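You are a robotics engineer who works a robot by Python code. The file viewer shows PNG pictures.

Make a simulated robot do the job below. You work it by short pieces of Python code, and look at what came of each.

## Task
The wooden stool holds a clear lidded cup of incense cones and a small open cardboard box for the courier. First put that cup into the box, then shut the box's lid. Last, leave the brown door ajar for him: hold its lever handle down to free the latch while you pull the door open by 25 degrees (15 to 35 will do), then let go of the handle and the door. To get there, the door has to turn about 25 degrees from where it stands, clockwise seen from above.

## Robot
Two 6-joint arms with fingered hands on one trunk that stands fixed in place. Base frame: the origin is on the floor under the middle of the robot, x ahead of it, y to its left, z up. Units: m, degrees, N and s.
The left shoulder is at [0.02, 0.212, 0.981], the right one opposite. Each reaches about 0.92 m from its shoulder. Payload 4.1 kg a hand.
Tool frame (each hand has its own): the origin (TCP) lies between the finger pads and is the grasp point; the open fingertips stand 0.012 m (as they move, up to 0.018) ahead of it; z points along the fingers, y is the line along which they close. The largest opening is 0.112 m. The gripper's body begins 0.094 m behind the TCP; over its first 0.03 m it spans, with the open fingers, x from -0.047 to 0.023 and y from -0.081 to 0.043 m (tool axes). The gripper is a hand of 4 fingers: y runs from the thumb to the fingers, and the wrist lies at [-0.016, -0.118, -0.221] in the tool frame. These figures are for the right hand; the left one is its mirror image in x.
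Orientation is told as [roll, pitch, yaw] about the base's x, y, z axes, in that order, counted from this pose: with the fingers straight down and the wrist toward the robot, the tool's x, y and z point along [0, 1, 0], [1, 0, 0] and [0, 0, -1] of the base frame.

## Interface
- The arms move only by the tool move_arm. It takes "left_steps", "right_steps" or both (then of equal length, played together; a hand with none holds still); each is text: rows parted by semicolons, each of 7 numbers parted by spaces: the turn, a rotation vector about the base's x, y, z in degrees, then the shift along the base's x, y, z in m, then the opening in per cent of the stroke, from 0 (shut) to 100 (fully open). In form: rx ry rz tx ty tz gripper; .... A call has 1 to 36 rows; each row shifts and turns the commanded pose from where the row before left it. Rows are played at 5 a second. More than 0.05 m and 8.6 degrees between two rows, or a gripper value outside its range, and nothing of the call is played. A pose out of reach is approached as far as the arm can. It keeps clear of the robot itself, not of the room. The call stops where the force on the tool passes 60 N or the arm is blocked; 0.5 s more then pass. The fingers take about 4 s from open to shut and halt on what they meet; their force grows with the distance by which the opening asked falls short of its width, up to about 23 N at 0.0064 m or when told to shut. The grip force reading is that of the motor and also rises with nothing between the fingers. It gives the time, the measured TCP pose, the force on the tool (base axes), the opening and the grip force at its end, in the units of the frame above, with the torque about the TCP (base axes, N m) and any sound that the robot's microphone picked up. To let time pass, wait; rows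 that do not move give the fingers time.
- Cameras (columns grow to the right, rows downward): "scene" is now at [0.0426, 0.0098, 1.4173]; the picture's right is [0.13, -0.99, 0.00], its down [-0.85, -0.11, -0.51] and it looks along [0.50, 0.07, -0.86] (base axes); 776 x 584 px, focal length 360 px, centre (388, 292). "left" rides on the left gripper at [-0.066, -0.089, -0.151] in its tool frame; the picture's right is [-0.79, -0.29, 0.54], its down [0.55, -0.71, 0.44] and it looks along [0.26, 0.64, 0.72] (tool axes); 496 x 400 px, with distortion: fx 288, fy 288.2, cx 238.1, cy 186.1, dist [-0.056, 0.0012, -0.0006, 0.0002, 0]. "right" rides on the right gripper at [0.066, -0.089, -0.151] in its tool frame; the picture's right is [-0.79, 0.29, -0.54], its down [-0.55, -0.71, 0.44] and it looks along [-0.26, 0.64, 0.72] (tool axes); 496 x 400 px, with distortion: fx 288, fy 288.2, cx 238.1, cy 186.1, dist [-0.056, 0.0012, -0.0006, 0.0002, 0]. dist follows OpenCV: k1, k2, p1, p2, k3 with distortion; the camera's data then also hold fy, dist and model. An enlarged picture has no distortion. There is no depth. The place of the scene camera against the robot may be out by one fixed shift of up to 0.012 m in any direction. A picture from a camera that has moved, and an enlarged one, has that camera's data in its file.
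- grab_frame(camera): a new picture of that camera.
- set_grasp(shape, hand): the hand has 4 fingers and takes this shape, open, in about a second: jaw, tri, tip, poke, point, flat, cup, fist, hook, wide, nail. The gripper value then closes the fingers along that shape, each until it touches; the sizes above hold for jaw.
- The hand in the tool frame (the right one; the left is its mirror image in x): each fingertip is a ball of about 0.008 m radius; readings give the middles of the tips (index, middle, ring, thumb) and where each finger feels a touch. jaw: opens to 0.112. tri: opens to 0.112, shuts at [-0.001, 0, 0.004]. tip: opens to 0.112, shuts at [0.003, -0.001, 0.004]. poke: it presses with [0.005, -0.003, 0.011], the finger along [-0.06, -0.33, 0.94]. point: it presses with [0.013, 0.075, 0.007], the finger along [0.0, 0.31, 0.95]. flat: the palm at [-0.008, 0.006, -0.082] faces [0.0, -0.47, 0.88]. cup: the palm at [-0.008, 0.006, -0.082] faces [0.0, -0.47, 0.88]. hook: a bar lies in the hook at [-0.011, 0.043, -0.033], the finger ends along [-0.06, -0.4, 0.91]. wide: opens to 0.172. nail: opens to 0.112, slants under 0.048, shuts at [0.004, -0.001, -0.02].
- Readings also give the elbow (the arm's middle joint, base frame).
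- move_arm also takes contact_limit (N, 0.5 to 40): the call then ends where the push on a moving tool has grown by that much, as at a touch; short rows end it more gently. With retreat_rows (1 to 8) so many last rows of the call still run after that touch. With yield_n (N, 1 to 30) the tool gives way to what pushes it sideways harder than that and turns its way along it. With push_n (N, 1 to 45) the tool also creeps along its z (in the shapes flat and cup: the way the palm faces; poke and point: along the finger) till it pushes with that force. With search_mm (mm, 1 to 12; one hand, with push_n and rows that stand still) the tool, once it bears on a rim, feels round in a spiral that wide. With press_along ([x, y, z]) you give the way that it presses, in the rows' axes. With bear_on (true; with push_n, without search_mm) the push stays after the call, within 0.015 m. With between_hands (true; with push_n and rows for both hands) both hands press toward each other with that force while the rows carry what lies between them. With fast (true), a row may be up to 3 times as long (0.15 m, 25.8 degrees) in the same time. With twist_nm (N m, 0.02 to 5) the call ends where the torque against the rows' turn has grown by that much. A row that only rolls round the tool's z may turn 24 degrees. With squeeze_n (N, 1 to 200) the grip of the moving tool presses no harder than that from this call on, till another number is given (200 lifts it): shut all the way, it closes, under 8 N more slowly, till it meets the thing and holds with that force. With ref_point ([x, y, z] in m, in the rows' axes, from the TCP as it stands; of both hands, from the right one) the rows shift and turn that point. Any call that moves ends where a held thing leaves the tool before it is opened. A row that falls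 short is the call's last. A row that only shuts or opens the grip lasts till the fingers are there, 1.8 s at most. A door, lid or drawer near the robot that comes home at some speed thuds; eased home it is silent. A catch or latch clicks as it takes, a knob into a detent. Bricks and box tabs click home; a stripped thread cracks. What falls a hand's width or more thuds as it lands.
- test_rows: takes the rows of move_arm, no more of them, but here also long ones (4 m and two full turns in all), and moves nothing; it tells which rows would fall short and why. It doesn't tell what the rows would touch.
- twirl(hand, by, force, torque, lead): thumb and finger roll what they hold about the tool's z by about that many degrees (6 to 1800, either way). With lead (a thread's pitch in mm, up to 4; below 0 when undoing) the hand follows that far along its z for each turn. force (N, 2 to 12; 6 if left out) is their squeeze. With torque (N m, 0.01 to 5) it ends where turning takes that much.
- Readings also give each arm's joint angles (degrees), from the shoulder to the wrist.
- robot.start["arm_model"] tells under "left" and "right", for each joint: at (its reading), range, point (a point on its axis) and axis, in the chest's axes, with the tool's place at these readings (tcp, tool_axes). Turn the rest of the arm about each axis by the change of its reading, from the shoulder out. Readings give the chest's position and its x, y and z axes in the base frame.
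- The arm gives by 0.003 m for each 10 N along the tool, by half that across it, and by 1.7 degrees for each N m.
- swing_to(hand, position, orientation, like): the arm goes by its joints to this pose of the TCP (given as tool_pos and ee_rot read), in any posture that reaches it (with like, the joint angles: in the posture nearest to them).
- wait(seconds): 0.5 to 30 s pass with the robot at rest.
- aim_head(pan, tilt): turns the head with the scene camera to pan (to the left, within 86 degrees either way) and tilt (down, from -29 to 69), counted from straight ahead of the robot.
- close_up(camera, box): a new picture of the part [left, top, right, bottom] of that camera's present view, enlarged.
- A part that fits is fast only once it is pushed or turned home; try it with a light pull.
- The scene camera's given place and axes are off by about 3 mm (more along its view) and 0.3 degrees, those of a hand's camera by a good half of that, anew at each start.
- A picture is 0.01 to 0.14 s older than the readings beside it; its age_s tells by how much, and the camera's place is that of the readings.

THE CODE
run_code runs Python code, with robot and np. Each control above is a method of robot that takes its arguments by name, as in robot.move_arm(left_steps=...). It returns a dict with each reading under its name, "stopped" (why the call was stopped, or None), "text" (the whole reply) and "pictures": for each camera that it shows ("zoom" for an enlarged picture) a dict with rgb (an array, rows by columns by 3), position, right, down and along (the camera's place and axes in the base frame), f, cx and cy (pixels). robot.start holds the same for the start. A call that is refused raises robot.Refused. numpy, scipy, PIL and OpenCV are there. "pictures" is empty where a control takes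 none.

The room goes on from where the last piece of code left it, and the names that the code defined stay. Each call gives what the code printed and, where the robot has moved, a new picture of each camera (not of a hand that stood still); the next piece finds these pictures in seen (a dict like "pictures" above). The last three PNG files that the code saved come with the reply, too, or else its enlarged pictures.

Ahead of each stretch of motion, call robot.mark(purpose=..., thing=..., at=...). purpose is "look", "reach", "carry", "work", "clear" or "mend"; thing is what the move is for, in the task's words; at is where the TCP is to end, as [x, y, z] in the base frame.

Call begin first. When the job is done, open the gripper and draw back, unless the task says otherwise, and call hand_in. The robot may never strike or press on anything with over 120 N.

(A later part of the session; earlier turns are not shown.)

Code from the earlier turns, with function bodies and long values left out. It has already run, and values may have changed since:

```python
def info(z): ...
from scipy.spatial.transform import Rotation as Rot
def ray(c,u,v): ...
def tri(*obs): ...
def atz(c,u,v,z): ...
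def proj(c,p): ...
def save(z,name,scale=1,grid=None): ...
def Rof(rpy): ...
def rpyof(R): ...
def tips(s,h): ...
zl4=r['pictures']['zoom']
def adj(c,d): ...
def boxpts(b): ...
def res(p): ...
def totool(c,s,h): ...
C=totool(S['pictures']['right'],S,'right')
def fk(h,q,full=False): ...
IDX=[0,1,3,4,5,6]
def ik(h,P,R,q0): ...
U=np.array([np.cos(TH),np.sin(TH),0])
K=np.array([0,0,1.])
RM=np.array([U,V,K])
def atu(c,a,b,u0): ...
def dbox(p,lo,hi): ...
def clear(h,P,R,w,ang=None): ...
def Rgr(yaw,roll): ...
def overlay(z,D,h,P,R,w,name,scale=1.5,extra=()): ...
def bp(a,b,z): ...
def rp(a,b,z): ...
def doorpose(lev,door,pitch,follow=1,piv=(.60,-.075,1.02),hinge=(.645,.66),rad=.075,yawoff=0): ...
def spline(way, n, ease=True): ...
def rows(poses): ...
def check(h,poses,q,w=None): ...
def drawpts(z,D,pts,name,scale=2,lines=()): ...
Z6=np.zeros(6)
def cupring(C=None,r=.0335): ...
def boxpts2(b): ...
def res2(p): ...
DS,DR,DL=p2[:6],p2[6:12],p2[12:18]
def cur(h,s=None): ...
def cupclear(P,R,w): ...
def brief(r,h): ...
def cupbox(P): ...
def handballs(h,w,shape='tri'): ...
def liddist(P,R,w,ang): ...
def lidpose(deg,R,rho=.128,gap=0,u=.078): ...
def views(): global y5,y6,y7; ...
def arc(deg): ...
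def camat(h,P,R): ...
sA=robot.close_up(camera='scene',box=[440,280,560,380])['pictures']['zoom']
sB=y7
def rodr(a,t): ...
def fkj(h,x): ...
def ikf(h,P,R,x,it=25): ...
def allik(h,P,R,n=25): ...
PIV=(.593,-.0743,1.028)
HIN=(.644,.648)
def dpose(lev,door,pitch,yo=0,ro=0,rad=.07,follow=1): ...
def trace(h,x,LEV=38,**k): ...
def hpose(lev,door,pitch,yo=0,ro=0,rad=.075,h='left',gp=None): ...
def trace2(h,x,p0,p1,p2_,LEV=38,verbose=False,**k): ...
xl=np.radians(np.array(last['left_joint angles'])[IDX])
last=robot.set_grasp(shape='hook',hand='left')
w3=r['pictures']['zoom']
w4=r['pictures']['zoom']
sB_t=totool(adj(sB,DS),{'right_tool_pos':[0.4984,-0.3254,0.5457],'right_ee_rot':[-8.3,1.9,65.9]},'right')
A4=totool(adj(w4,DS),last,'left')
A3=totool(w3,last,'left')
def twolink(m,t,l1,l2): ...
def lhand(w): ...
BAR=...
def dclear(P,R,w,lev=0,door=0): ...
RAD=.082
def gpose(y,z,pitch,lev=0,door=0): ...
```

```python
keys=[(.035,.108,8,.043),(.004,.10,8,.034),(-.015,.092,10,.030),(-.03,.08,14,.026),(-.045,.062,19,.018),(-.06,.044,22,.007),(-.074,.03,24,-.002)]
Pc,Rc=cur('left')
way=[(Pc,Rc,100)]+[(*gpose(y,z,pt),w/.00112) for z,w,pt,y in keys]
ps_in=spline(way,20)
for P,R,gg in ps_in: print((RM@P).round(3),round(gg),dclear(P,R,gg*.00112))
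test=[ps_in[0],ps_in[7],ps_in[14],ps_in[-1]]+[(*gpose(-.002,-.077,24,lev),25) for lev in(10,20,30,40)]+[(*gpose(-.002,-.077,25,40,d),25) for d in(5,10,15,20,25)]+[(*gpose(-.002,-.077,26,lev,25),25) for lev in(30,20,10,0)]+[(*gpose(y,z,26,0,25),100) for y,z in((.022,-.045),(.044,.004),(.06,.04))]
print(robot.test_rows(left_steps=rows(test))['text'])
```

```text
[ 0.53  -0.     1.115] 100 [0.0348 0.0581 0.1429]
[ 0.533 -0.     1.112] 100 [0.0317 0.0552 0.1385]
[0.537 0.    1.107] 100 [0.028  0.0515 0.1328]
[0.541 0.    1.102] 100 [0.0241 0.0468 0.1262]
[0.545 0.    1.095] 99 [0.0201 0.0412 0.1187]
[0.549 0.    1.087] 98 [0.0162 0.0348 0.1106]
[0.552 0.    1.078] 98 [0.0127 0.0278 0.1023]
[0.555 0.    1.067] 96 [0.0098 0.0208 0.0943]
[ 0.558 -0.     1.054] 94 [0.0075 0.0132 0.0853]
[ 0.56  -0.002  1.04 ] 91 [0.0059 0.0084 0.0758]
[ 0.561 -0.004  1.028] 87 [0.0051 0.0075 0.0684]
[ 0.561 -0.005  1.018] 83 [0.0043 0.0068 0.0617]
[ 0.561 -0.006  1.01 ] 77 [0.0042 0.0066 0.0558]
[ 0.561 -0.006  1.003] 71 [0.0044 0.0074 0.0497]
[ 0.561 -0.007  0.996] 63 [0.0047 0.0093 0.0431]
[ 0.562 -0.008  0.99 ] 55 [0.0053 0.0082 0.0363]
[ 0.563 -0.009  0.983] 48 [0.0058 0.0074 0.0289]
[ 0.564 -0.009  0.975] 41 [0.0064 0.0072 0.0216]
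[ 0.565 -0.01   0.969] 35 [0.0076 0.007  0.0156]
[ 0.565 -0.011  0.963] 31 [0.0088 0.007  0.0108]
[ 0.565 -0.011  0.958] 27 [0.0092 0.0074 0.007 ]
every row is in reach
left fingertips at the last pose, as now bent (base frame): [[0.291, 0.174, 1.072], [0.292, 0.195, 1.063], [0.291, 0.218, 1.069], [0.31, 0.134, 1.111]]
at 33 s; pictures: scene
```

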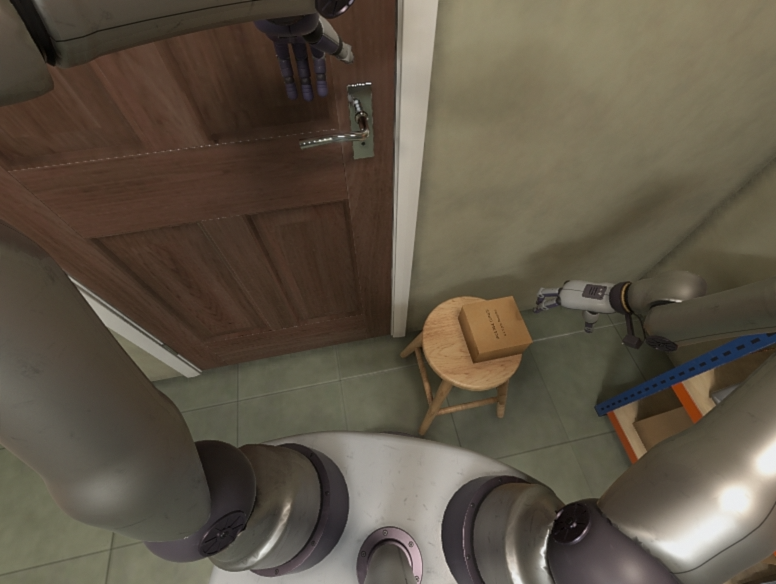

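```python
robot.mark(purpose='reach',thing="the door's lever handle",at=ps_in[-1][0].round(4).tolist())
last=robot.set_grasp(shape='jaw',hand='left')
ps=spline(way[:3],7)
last=robot.move_arm(left_steps=rows(ps));brief(last,'left');print(RM@cur('left')[0],RM@ps[-1][0],dclear(*cur('left'),last['left_gripper_width']))
def dviews(lev=0,door=0,sbox=[250,40,420,200]):
    global w5,w6
    H=rp(*HIN,0);bar=(BAR[::4]-rp(*PIV))@rodr(-U,np.radians(lev)).T+rp(*PIV);bar=(bar-H)@rodr(-K,np.radians(door)).T+H
    w5=robot.close_up(camera='left',box=[120,20,460,340])['pictures']['zoom'];drawpts(w5,Z6,bar,'a.png',2)
    w6=robot.close_up(camera='scene',box=sbox)['pictures']['zoom'];drawpts(w6,DS,bar,'b.png',1.3)
dviews()
```

```text
t 36.0 stopped None
  tool_pos [0.5303, 0.1816, 1.0348]
  ee_rot [-6.2, 8.0, 19.4]
  ft_force [0.9, 0.1, -0.2]
  torque [-0.01, 0.02, 0.0]
  gripper_width 0.1001
  finger_force 0.2
  fingertips [[-0.0108, 0.0577, 0.0058], [0.0113, 0.0576, 0.0039], [0.0343, 0.0573, 0.0001], [-0.0006, -0.0592, 0.003]]
  joint angles [-21.6, 17.8, 0.0, 104.6, -46.5, 46.5, 67.7]
  | left joints allow a turn about the tool's z of: [130.0, -90.0]
[ 0.5605 -0.0029  1.0348] [ 0.56   -0.0028  1.0348] [0.0052 0.0086 0.072 ]
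at 36 s; pictures: scene, left, a.png, b.png
```

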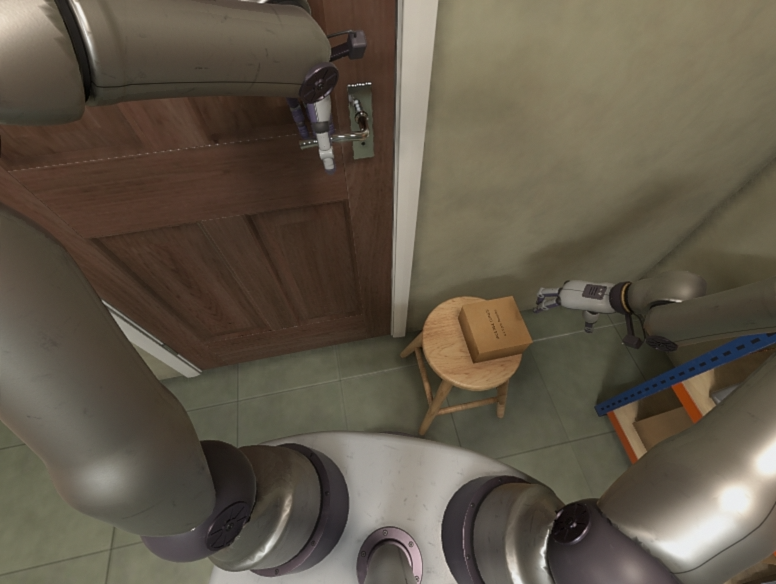

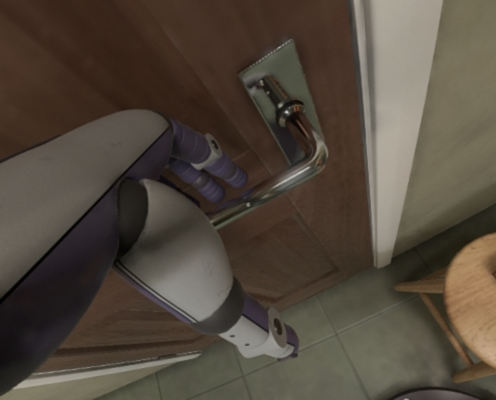

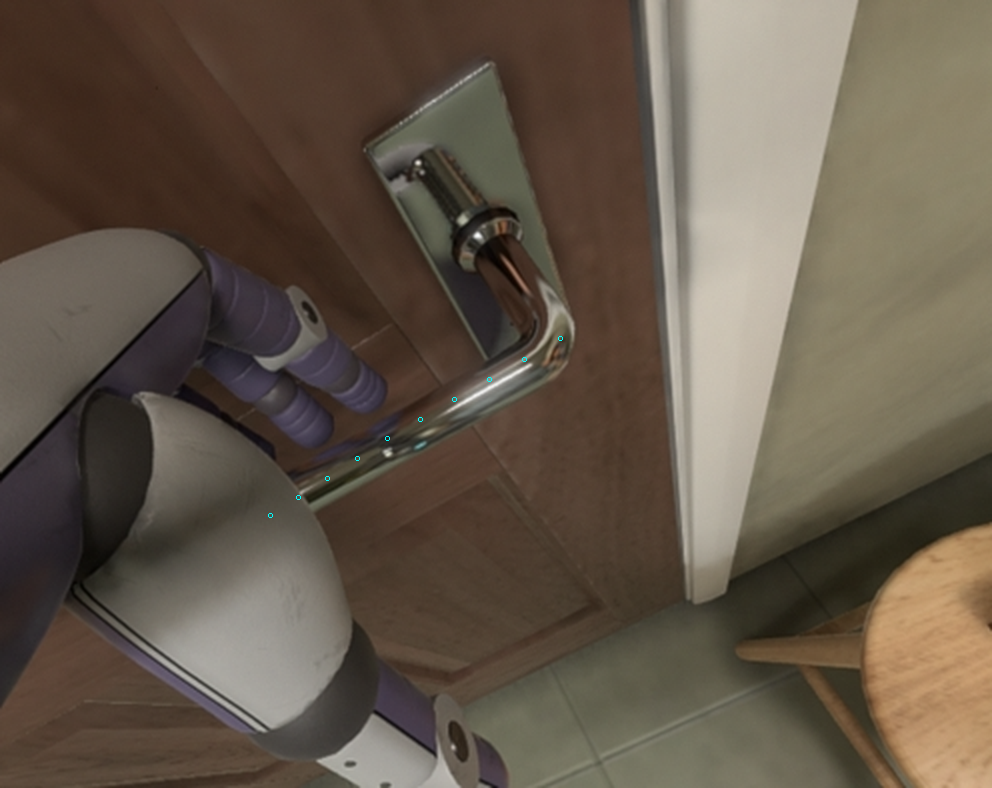

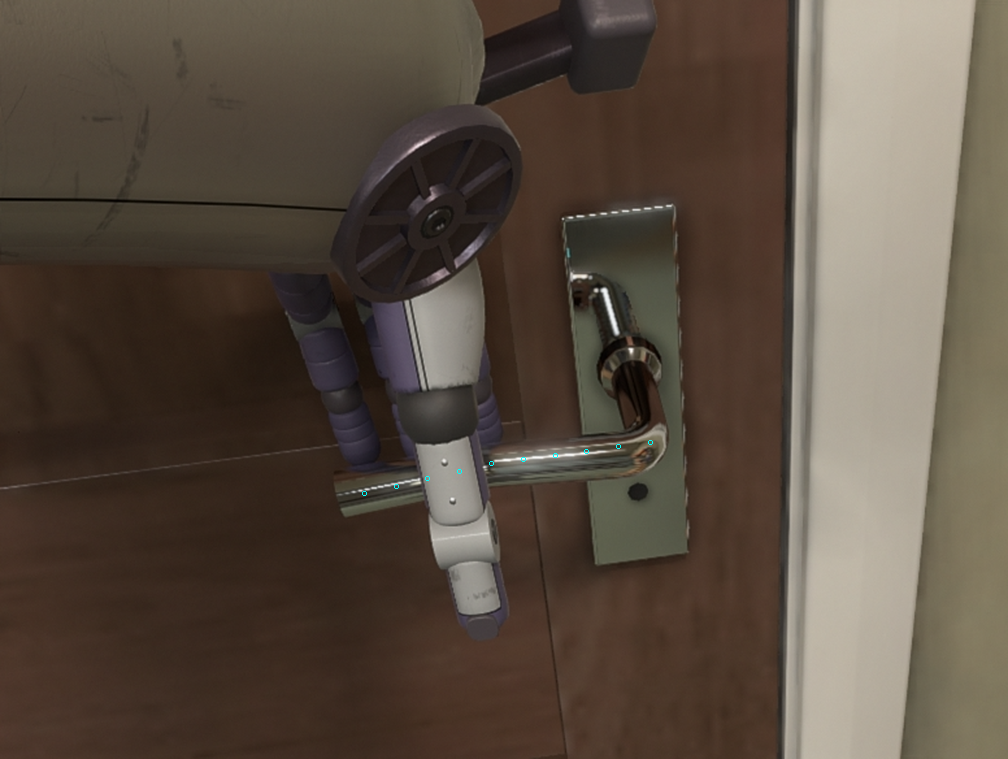

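```python
PIV=(.591,-.0743,1.028);BAR=BAR-.002*U
way2=[ps[-1]]+[(*gpose(y,z,pt),w/.00112) for z,w,pt,y in keys[2:]]
ps=spline(way2,15,ease=False);print([round(x[2]) for x in ps])
last=robot.move_arm(left_steps=rows(ps),contact_limit=7);brief(last,'left');print(RM@cur('left')[0],RM@ps[-1][0],dclear(*cur('left'),last['left_gripper_width']))
dviews()
```

```text
[89, 87, 85, 82, 79, 75, 71, 67, 62, 57, 52, 47, 41, 36, 31, 27]
t 39.8 stopped None
  tool_pos [0.5348, 0.176, 0.9572]
  ee_rot [-5.9, 23.7, 19.3]
  ft_force [0.0, -0.7, -0.1]
  torque [0.0, 0.02, 0.01]
  gripper_width 0.0283
  finger_force 0.0
  fingertips [[-0.0083, 0.0183, 0.004], [0.0105, 0.0213, 0.0037], [0.0302, 0.0222, -0.0005], [-0.001, -0.0197, 0.0025]]
  joint angles [-16.1, 29.6, 0.0, 93.6, -29.5, 51.6, 53.4]
  | left joints allow a turn about the tool's z of: [120.0, -80.0]
[ 0.5629 -0.0097  0.9572] [ 0.5634 -0.011   0.958 ] [0.012  0.0066 0.0073]
at 40 s; pictures: scene, left, a.png, b.png
```

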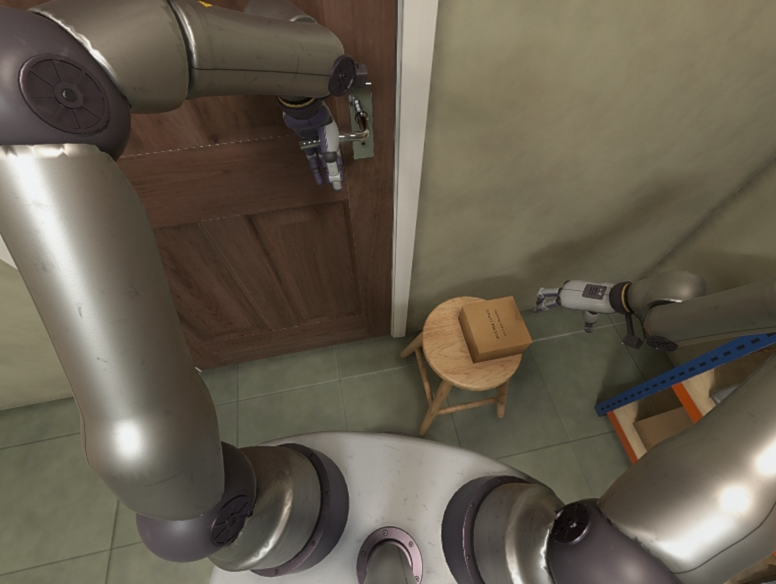

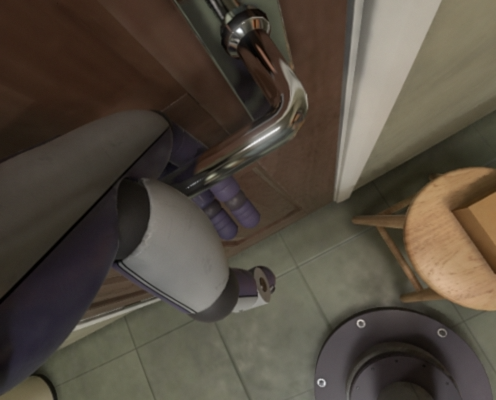

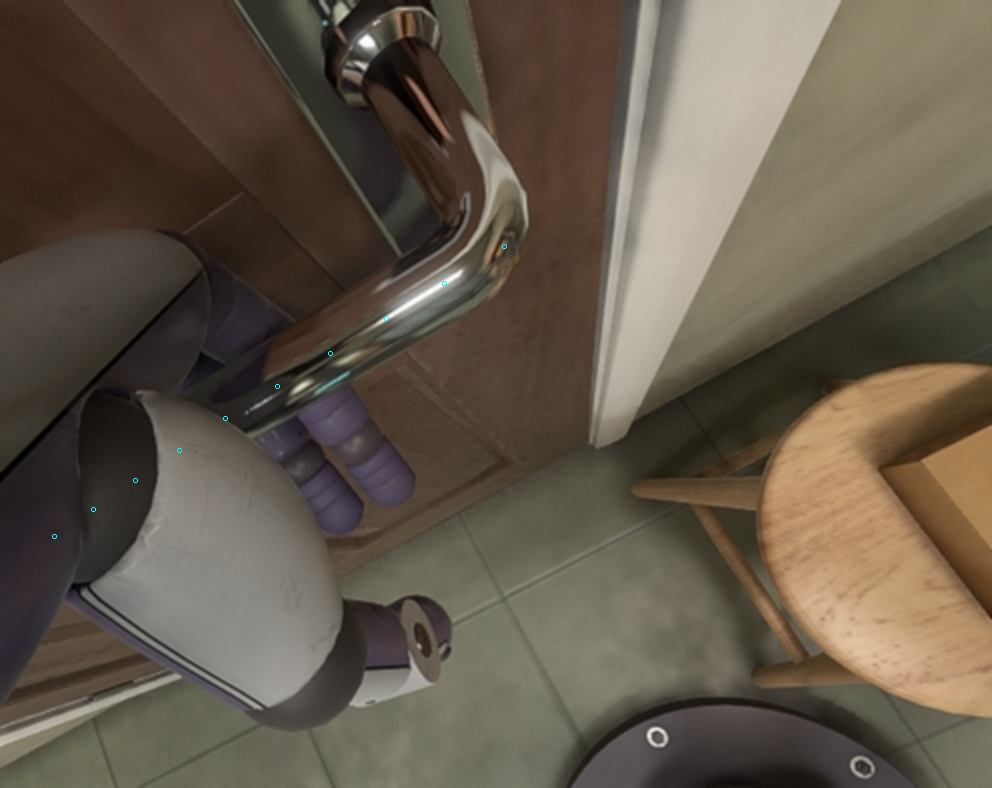

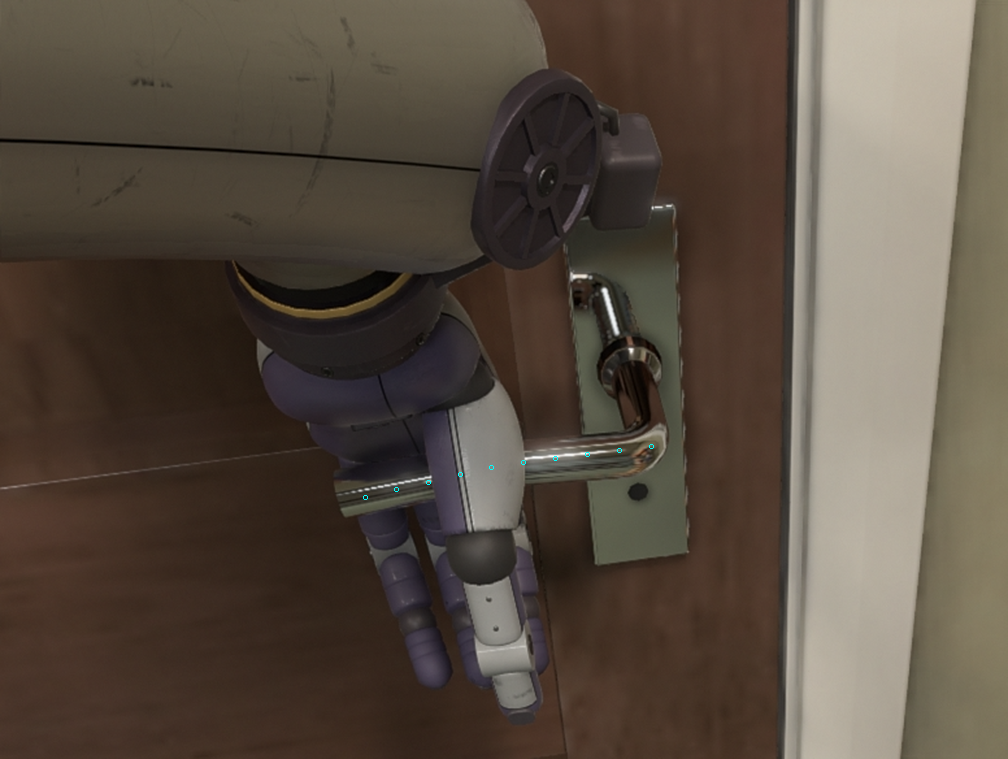

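```python
robot.mark(purpose='work',thing="the door's lever handle",at=gpose(-.003,-.078,24,40)[0].round(4).tolist())
ps=[ps[-1]]+[(*gpose(-.003,-.078,24,lev),gg) for lev,gg in zip((1,4,7,10,13,16,19,22,25,28),(23,19,15,12,12,12,12,12,12,12))]
last=robot.move_arm(left_steps=rows(ps),contact_limit=30);brief(last,'left');print(RM@cur('left')[0],RM@ps[-1][0])
def levinfo(door=0):
    P,R=cur('left');F=np.array(last['left_ft_force']);T=np.array(last['left_torque']);Rd=rodr(-K,np.radians(door));H=rp(*HIN,0);pv=H+Rd@(rp(*PIV)-H)
    print('F door axes',RM@Rd.T@F,'torque about lever axis',(T+np.cross(P-pv,F))@(Rd@U))
levinfo();dviews(28)
```

```text
t 42.3 stopped None
  tool_pos [0.5499, 0.1365, 0.9327]
  ee_rot [-36.4, 21.0, 7.4]
  ft_force [2.0, 1.6, 2.0]
  torque [0.14, 0.06, -0.17]
  gripper_width 0.0132
  finger_force 0.1
  fingertips [[-0.0069, 0.0147, 0.0038], [0.0113, 0.0154, 0.0046], [0.0296, 0.0156, -0.0003], [-0.0004, -0.0151, 0.0024]]
  joint angles [-7.0, 29.3, 0.0, 96.8, 8.1, 30.4, 22.4]
  | left joints allow a turn about the tool's z of: [120.0, -100.0]
[ 0.5642 -0.0519  0.9327] [ 0.5627 -0.0535  0.9331]
F door axes [2.4149 0.8533 2.    ] torque about lever axis 0.27798842769473814
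at 42 s; pictures: scene, left, a.png, b.png
```

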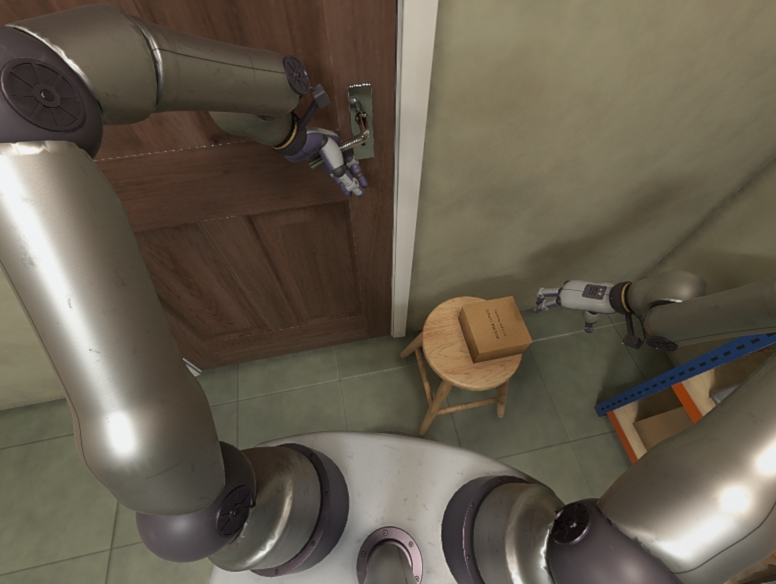

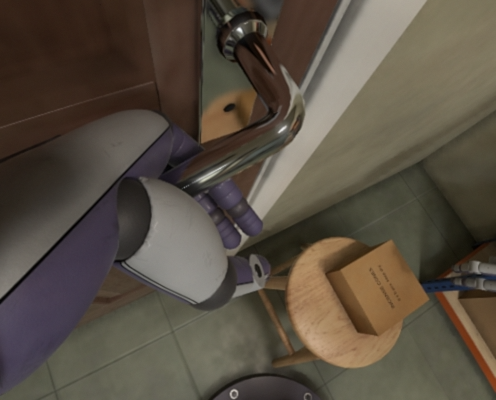

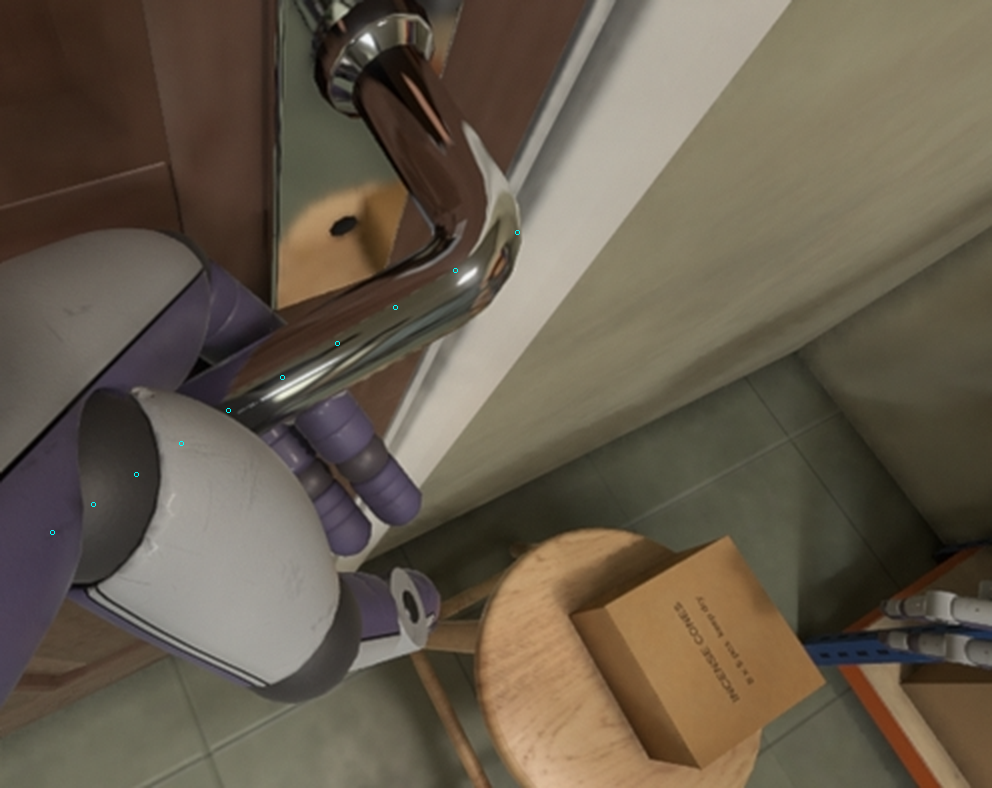

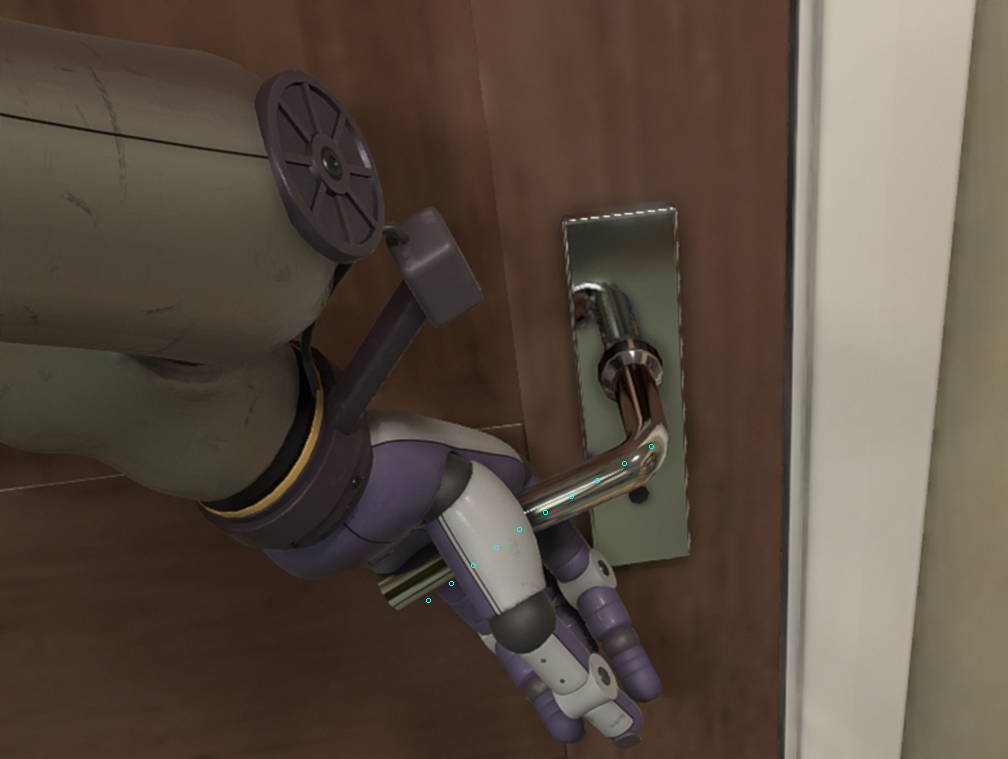

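```python
levs=np.arange(28,54,2.5)
ps=[(*gpose(-.003,-.078,24,lev),12) for lev in levs]
print(robot.test_rows(left_steps=rows(ps))['text'])
last=robot.move_arm(left_steps=rows(ps),contact_limit=7);brief(last,'left')
def handlev():
    P,R=cur('left');return -np.degrees(Rot.from_matrix(R@gpose(-.003,-.078,24,0)[1].T).as_rotvec())@U
print('hand lever angle',handlev());levinfo();dviews(handlev())
```

```text
every row is in reach
left fingertips at the last pose, as now bent (base frame): [[0.579, 0.088, 0.933], [0.575, 0.096, 0.917], [0.572, 0.109, 0.903], [0.548, 0.092, 0.935]]
t 44.9 stopped stopped in row 10 (left hand): the force on the tool changed by as much as was asked; the commanded pose now lies on the row's line, as far along as the tool got
  tool_pos [0.5622, 0.1051, 0.9338]
  ee_rot [-56.7, 14.9, 1.3]
  ft_force [-1.1, 2.2, 2.6]
  torque [0.18, -0.13, -0.05]
  gripper_width 0.0132
  finger_force 0.1
  fingertips [[-0.0069, 0.0147, 0.0038], [0.0113, 0.0154, 0.0046], [0.0296, 0.0156, -0.0003], [-0.0003, -0.0158, 0.0027]]
  joint angles [1.4, 33.4, 0.0, 93.5, 52.3, 33.0, -19.0]
  | left_touch: [-, -, -, [-0.0064, -0.0174, -0.0827]]
  | left joints allow a turn about the tool's z of: [120.0, -110.0]
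  | stopped in row 10 (left hand): the force on the tool changed by as much as was asked; the commanded pose now lies on the row's line, as far along as the tool got
hand lever angle 48.40411026981886
F door axes [-0.3153  2.4394  2.6   ] torque about lever axis 0.3275541355301708
at 45 s; pictures: scene, left, a.png, b.png
```

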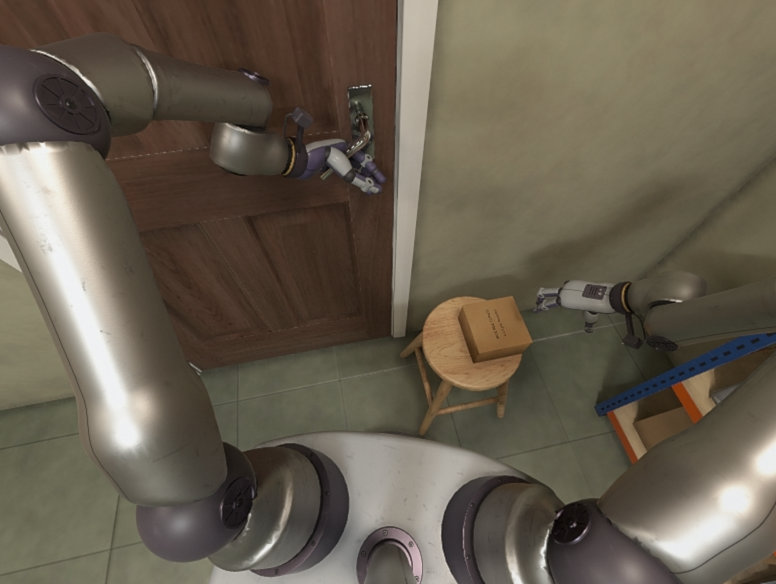

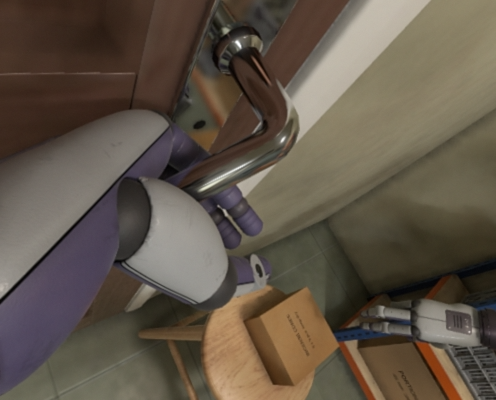

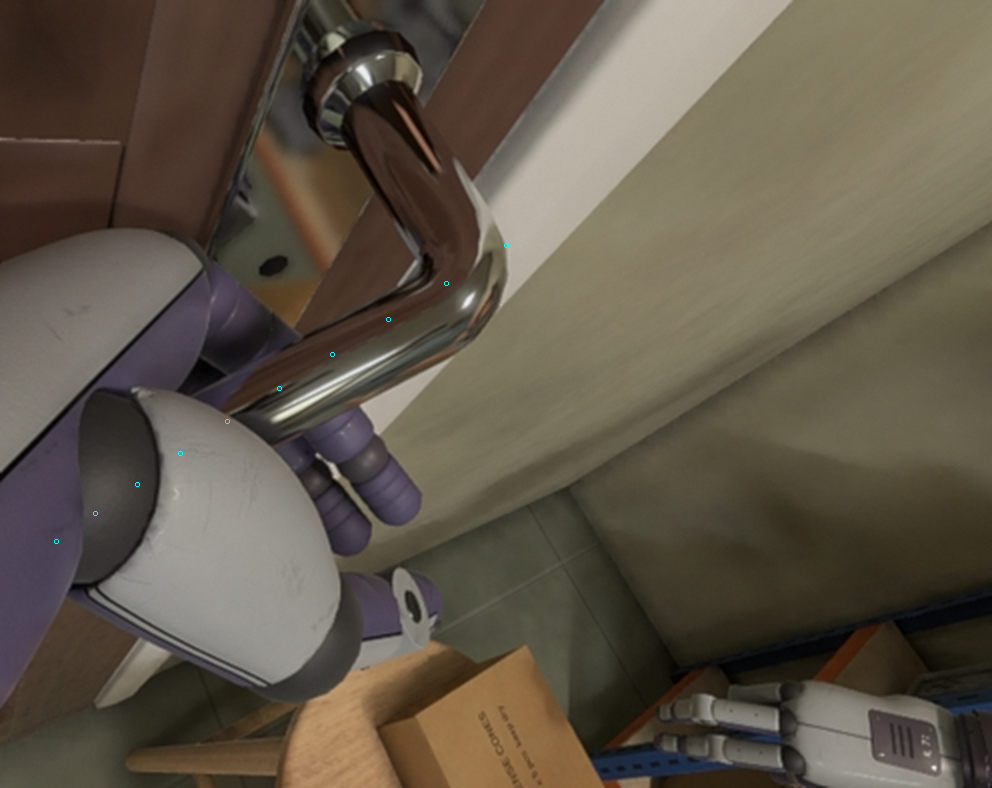

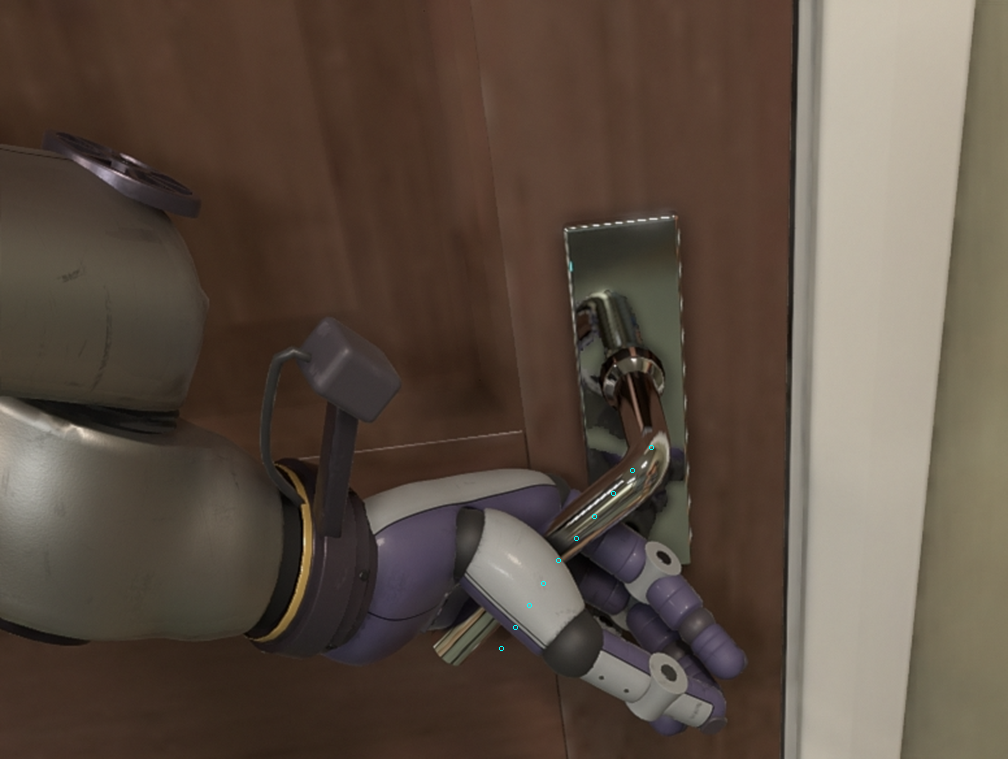

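```python
Pc,Rc=cur('left');HG=rp(*HIN,0);LV=handlev()
def armclear(q,door):
    P,R,pts=fk('left',q,True);x=np.radians(np.array(q)[IDX]);J=fkj('left',x)[2];ax=J[3:].T/.3
    fe=pts[4]+ax[3]*((pts[5]-pts[4])@ax[3]);off=(fe-pts[5]);cap=fe+off/np.linalg.norm(off)*.02
    n=rodr(-K,np.radians(door))@U
    return np.round([.004-(p_-HG)@n-r_ for p_,r_ in((pts[3],.075),(fe,.05),(cap,.045),(pts[5],.05))],3)
def rotd(P,R,d):
    Rd=rodr(-K,np.radians(d));return HG+Rd@(P-HG),Rd@R
q=last['left_joint angles']
for d in(0,5,10,15,20,24.5):
    P,R=rotd(Pc,Rc,d);q,e=ik('left',P,R,q);print(d,P.round(3),q.round(),round(e,1),armclear(q,d+.5))
for lev in(40,30,20,10,0):
    P,R=gpose(-.003,-.078,24,lev,24.5);q,e=ik('left',P,R,q);print(lev,P.round(3),q.round(),round(e,1),armclear(q,25))
t=np.linspace(0,1,29);ds=24.5*(.25*t+.75*(3*t*t-2*t**3))
ps=[(*rotd(Pc,Rc,d),12) for d in ds]
print(robot.test_rows(left_steps=rows(ps))['text'])
```

```text
0 [0.562 0.105 0.934] [  1.  34.   0.  93.  52.  33. -19.] 0.0 [0.223 0.029 0.027 0.051]
5 [0.499 0.093 0.934] [  2.  28.   0. 104.  57.  34. -28.] 0.0 [0.209 0.02  0.015 0.051]
10 [0.435 0.087 0.934] [  2.  23.   0. 113.  60.  35. -36.] 0.0 [0.195 0.013 0.006 0.051]
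15 [0.371 0.086 0.934] [  3.  19.   0. 123.  61.  37. -43.] 0.0 [ 0.182  0.007 -0.001  0.051]
20 [0.306 0.091 0.934] [  5.  14.   0. 131.  60.  40. -49.] 0.0 [ 0.17   0.003 -0.007  0.051]
24.5 [0.249 0.1   0.934] [  8.   9.   0. 138.  57.  42. -53.] 0.0 [ 0.161  0.001 -0.01   0.051]
40 [0.247 0.113 0.931] [  1.   4.   0. 139.  46.  36. -38.] 0.0 [0.189 0.01  0.003 0.05 ]
30 [0.249 0.129 0.932] [ -9.  -1.   0. 140.  28.  31. -14.] 0.0 [0.222 0.032 0.031 0.05 ]
20 [0.25  0.146 0.937] [-18.  -5.   0. 143.   4.  29.  13.] 0.0 [0.249 0.06  0.068 0.05 ]
10 [0.252 0.161 0.944] [-26.  -7.   0. 146. -16.  34.  35.] 0.0 [0.263 0.082 0.097 0.049]
0 [0.253 0.175 0.954] [-32.  -8.   0. 146. -28.  42.  49.] 0.0 [0.265 0.093 0.112 0.049]
every row is in reach
left fingertips at the last pose, as now bent (base frame): [[0.259, 0.086, 0.932], [0.259, 0.096, 0.917], [0.263, 0.111, 0.904], [0.233, 0.102, 0.936]]
at 45 s; pictures: scene
```

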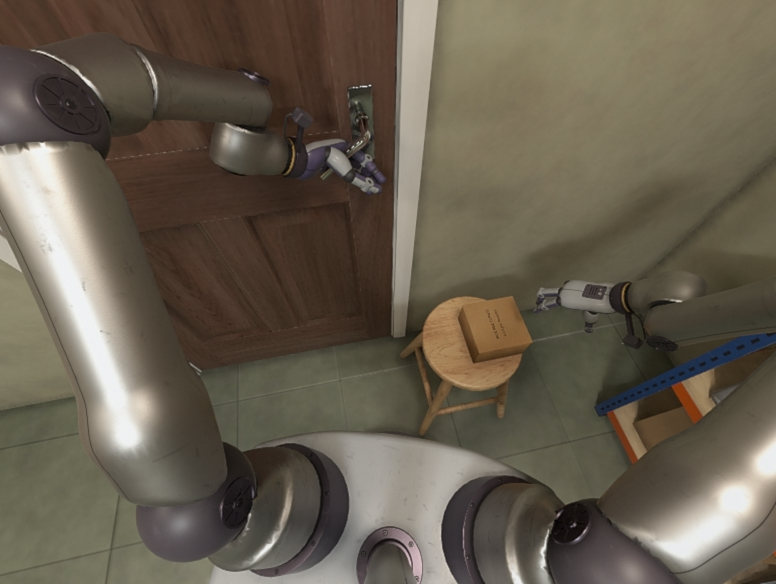

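```python
GPT=np.array([.011,-.003,-.078])
def gp2(lp,lr,door,pitch=24):
    P,R=gpose(-.003,-.078,pitch,lp,door);G=P+R@GPT;R2=gpose(-.003,-.078,pitch,lr,door)[1]
    return G-R2@GPT,R2
P0,R0_=gp2(LV,LV,0);dP=Pc-P0;dR=Rot.from_matrix(Rc@R0_.T).as_rotvec();print(RM@dP,np.degrees(dR))
t=np.linspace(0,1,31);ds=24.5*(.2*t+.8*(3*t*t-2*t**3))
ps=[]
for d in ds:
    P,R=gp2(np.interp(d,[0,3,20],[LV,LV,43]),np.interp(d,[0,2,22],[LV,LV,30]),d)
    k=max(0,1-d/10);ps.append((P+k*dP,Rot.from_rotvec(k*dR).as_matrix()@R,12))
q=last['left_joint angles']
for d,(P,R,_) in list(zip(ds,ps))[::3]:
    q,e=ik('left',P,R,q);print(round(d,1),P.round(3),q.round(),round(e,1),armclear(q,d+.5))
print(robot.test_rows(left_steps=rows(ps))['text'])
```

```text
[0.0028 0.0023 0.002 ] [ 0.2638 -0.7609  0.4475]
0.0 [0.562 0.105 0.934] [  1.  34.   0.  93.  52.  33. -19.] 0.0 [0.223 0.029 0.027 0.051]
1.0 [0.549 0.102 0.934] [  1.  32.   0.  96.  53.  33. -21.] 0.0 [0.22  0.027 0.024 0.051]
3.0 [0.523 0.097 0.932] [  1.  30.   0. 100.  54.  33. -23.] 0.0 [0.215 0.025 0.021 0.051]
5.7 [0.488 0.093 0.93 ] [ -0.  27.   0. 105.  51.  32. -23.] 0.0 [0.211 0.024 0.021 0.05 ]
8.9 [0.446 0.091 0.927] [ -2.  23.   0. 112.  48.  30. -23.] 0.0 [0.207 0.024 0.02  0.05 ]
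12.2 [0.402 0.093 0.924] [ -4.  19.   0. 119.  45.  29. -22.] 0.0 [0.204 0.024 0.021 0.05 ]
15.6 [0.359 0.097 0.922] [ -6.  15.   0. 126.  41.  27. -20.] 0.0 [0.202 0.026 0.023 0.05 ]
18.8 [0.319 0.104 0.92 ] [ -8.  10.   0. 132.  36.  26. -18.] 0.0 [0.203 0.028 0.026 0.05 ]
21.5 [0.285 0.111 0.918] [-10.   6.   0. 137.  32.  25. -15.] 0.0 [0.204 0.031 0.03  0.05 ]
23.5 [0.261 0.115 0.918] [-10.   3.   0. 140.  31.  26. -16.] 0.0 [0.204 0.029 0.028 0.05 ]
24.5 [0.248 0.118 0.918] [-10.   2.   0. 142.  31.  27. -18.] 0.0 [0.204 0.028 0.026 0.05 ]
every row is in reach
left fingertips at the last pose, as now bent (base frame): [[0.258, 0.105, 0.912], [0.258, 0.119, 0.901], [0.262, 0.136, 0.894], [0.231, 0.119, 0.921]]
at 45 s; pictures: scene
```

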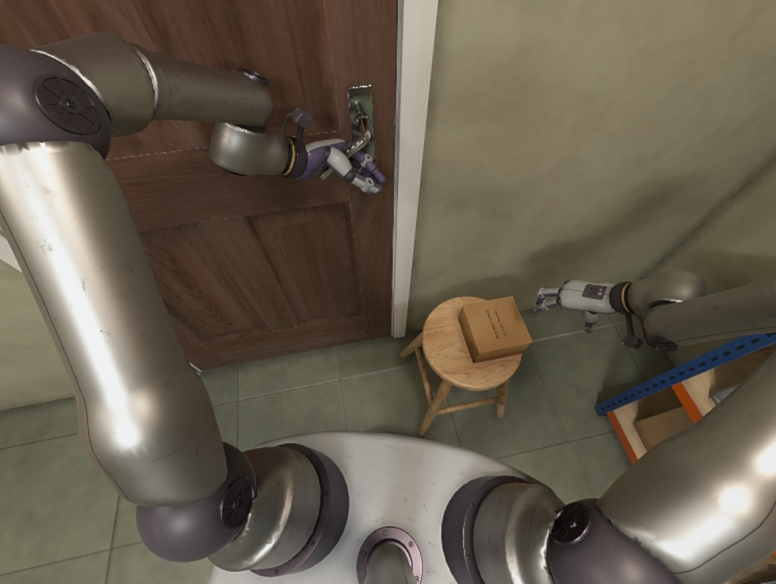

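```python
def pullpose(d):
    P,R=gp2(np.interp(d,[0,3,20],[LV,LV,42]),np.interp(d,[0,2,22],[LV,LV,31]),d)
    k=max(0,1-d/10);return (P+k*dP,Rot.from_rotvec(k*dR).as_matrix()@R,12)
robot.mark(purpose='work',thing='the brown door',at=pullpose(24.3)[0].round(4).tolist())
ps=[pullpose(d) for d in(0,.25,.6,1.0,1.4)]
last=robot.move_arm(left_steps=rows(ps),contact_limit=20);brief(last,'left');levinfo(1.4)
if not last['stopped'] and np.linalg.norm(last['left_ft_force'])<15:
    t=np.linspace(0,1,29);ds=1.4+22.9*(.12*t+.88*(3*t*t-2*t**3))
    ps=[pullpose(d) for d in ds]
    last=robot.move_arm(left_steps=rows(ps));brief(last,'left');levinfo(24.3)
    dviews(36,24.8,[200,150,450,420])
else: dviews(40,1.4)
```

```text
t 46.4 stopped None
  tool_pos [0.5423, 0.1002, 0.9334]
  ee_rot [-56.5, 15.0, -0.2]
  ft_force [-0.5, 3.8, 1.6]
  torque [0.04, -0.18, -0.03]
  gripper_width 0.0121
  finger_force 0.0
  fingertips [[-0.0069, 0.0147, 0.0038], [0.0113, 0.0154, 0.0046], [0.0296, 0.0156, -0.0003], [0.0003, -0.0158, 0.0035]]
  joint angles [1.3, 32.0, 0.0, 96.4, 53.2, 33.2, -21.2]
  | left_touch: [-, -, -, [-0.0069, -0.0173, -0.0828]]
  | left joints allow a turn about the tool's z of: [120.0, -120.0]
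F door axes [0.6856 3.7709 1.6   ] torque about lever axis 0.3212051439044331
t 52.4 stopped None
  tool_pos [0.2512, 0.1175, 0.9193]
  ee_rot [-39.4, 20.6, -18.2]
  ft_force [0.3, 1.9, 3.5]
  torque [0.13, -0.22, -0.06]
  gripper_width 0.0119
  finger_force 0.1
  fingertips [[-0.0069, 0.0147, 0.0038], [0.0113, 0.0154, 0.0046], [0.0296, 0.0156, -0.0003], [0.0009, -0.0176, 0.0038]]
  joint angles [-8.6, 2.5, 0.0, 140.9, 33.0, 27.9, -19.7]
  | left_touch: [-, -, -, [-0.0101, -0.0167, -0.0866]]
  | left joints allow a turn about the tool's z of: [160.0, 0.0]
F door axes [0.1299 1.9191 3.5   ] torque about lever axis 0.37886504632416784
at 52 s; pictures: scene, left, a.png, b.png
```

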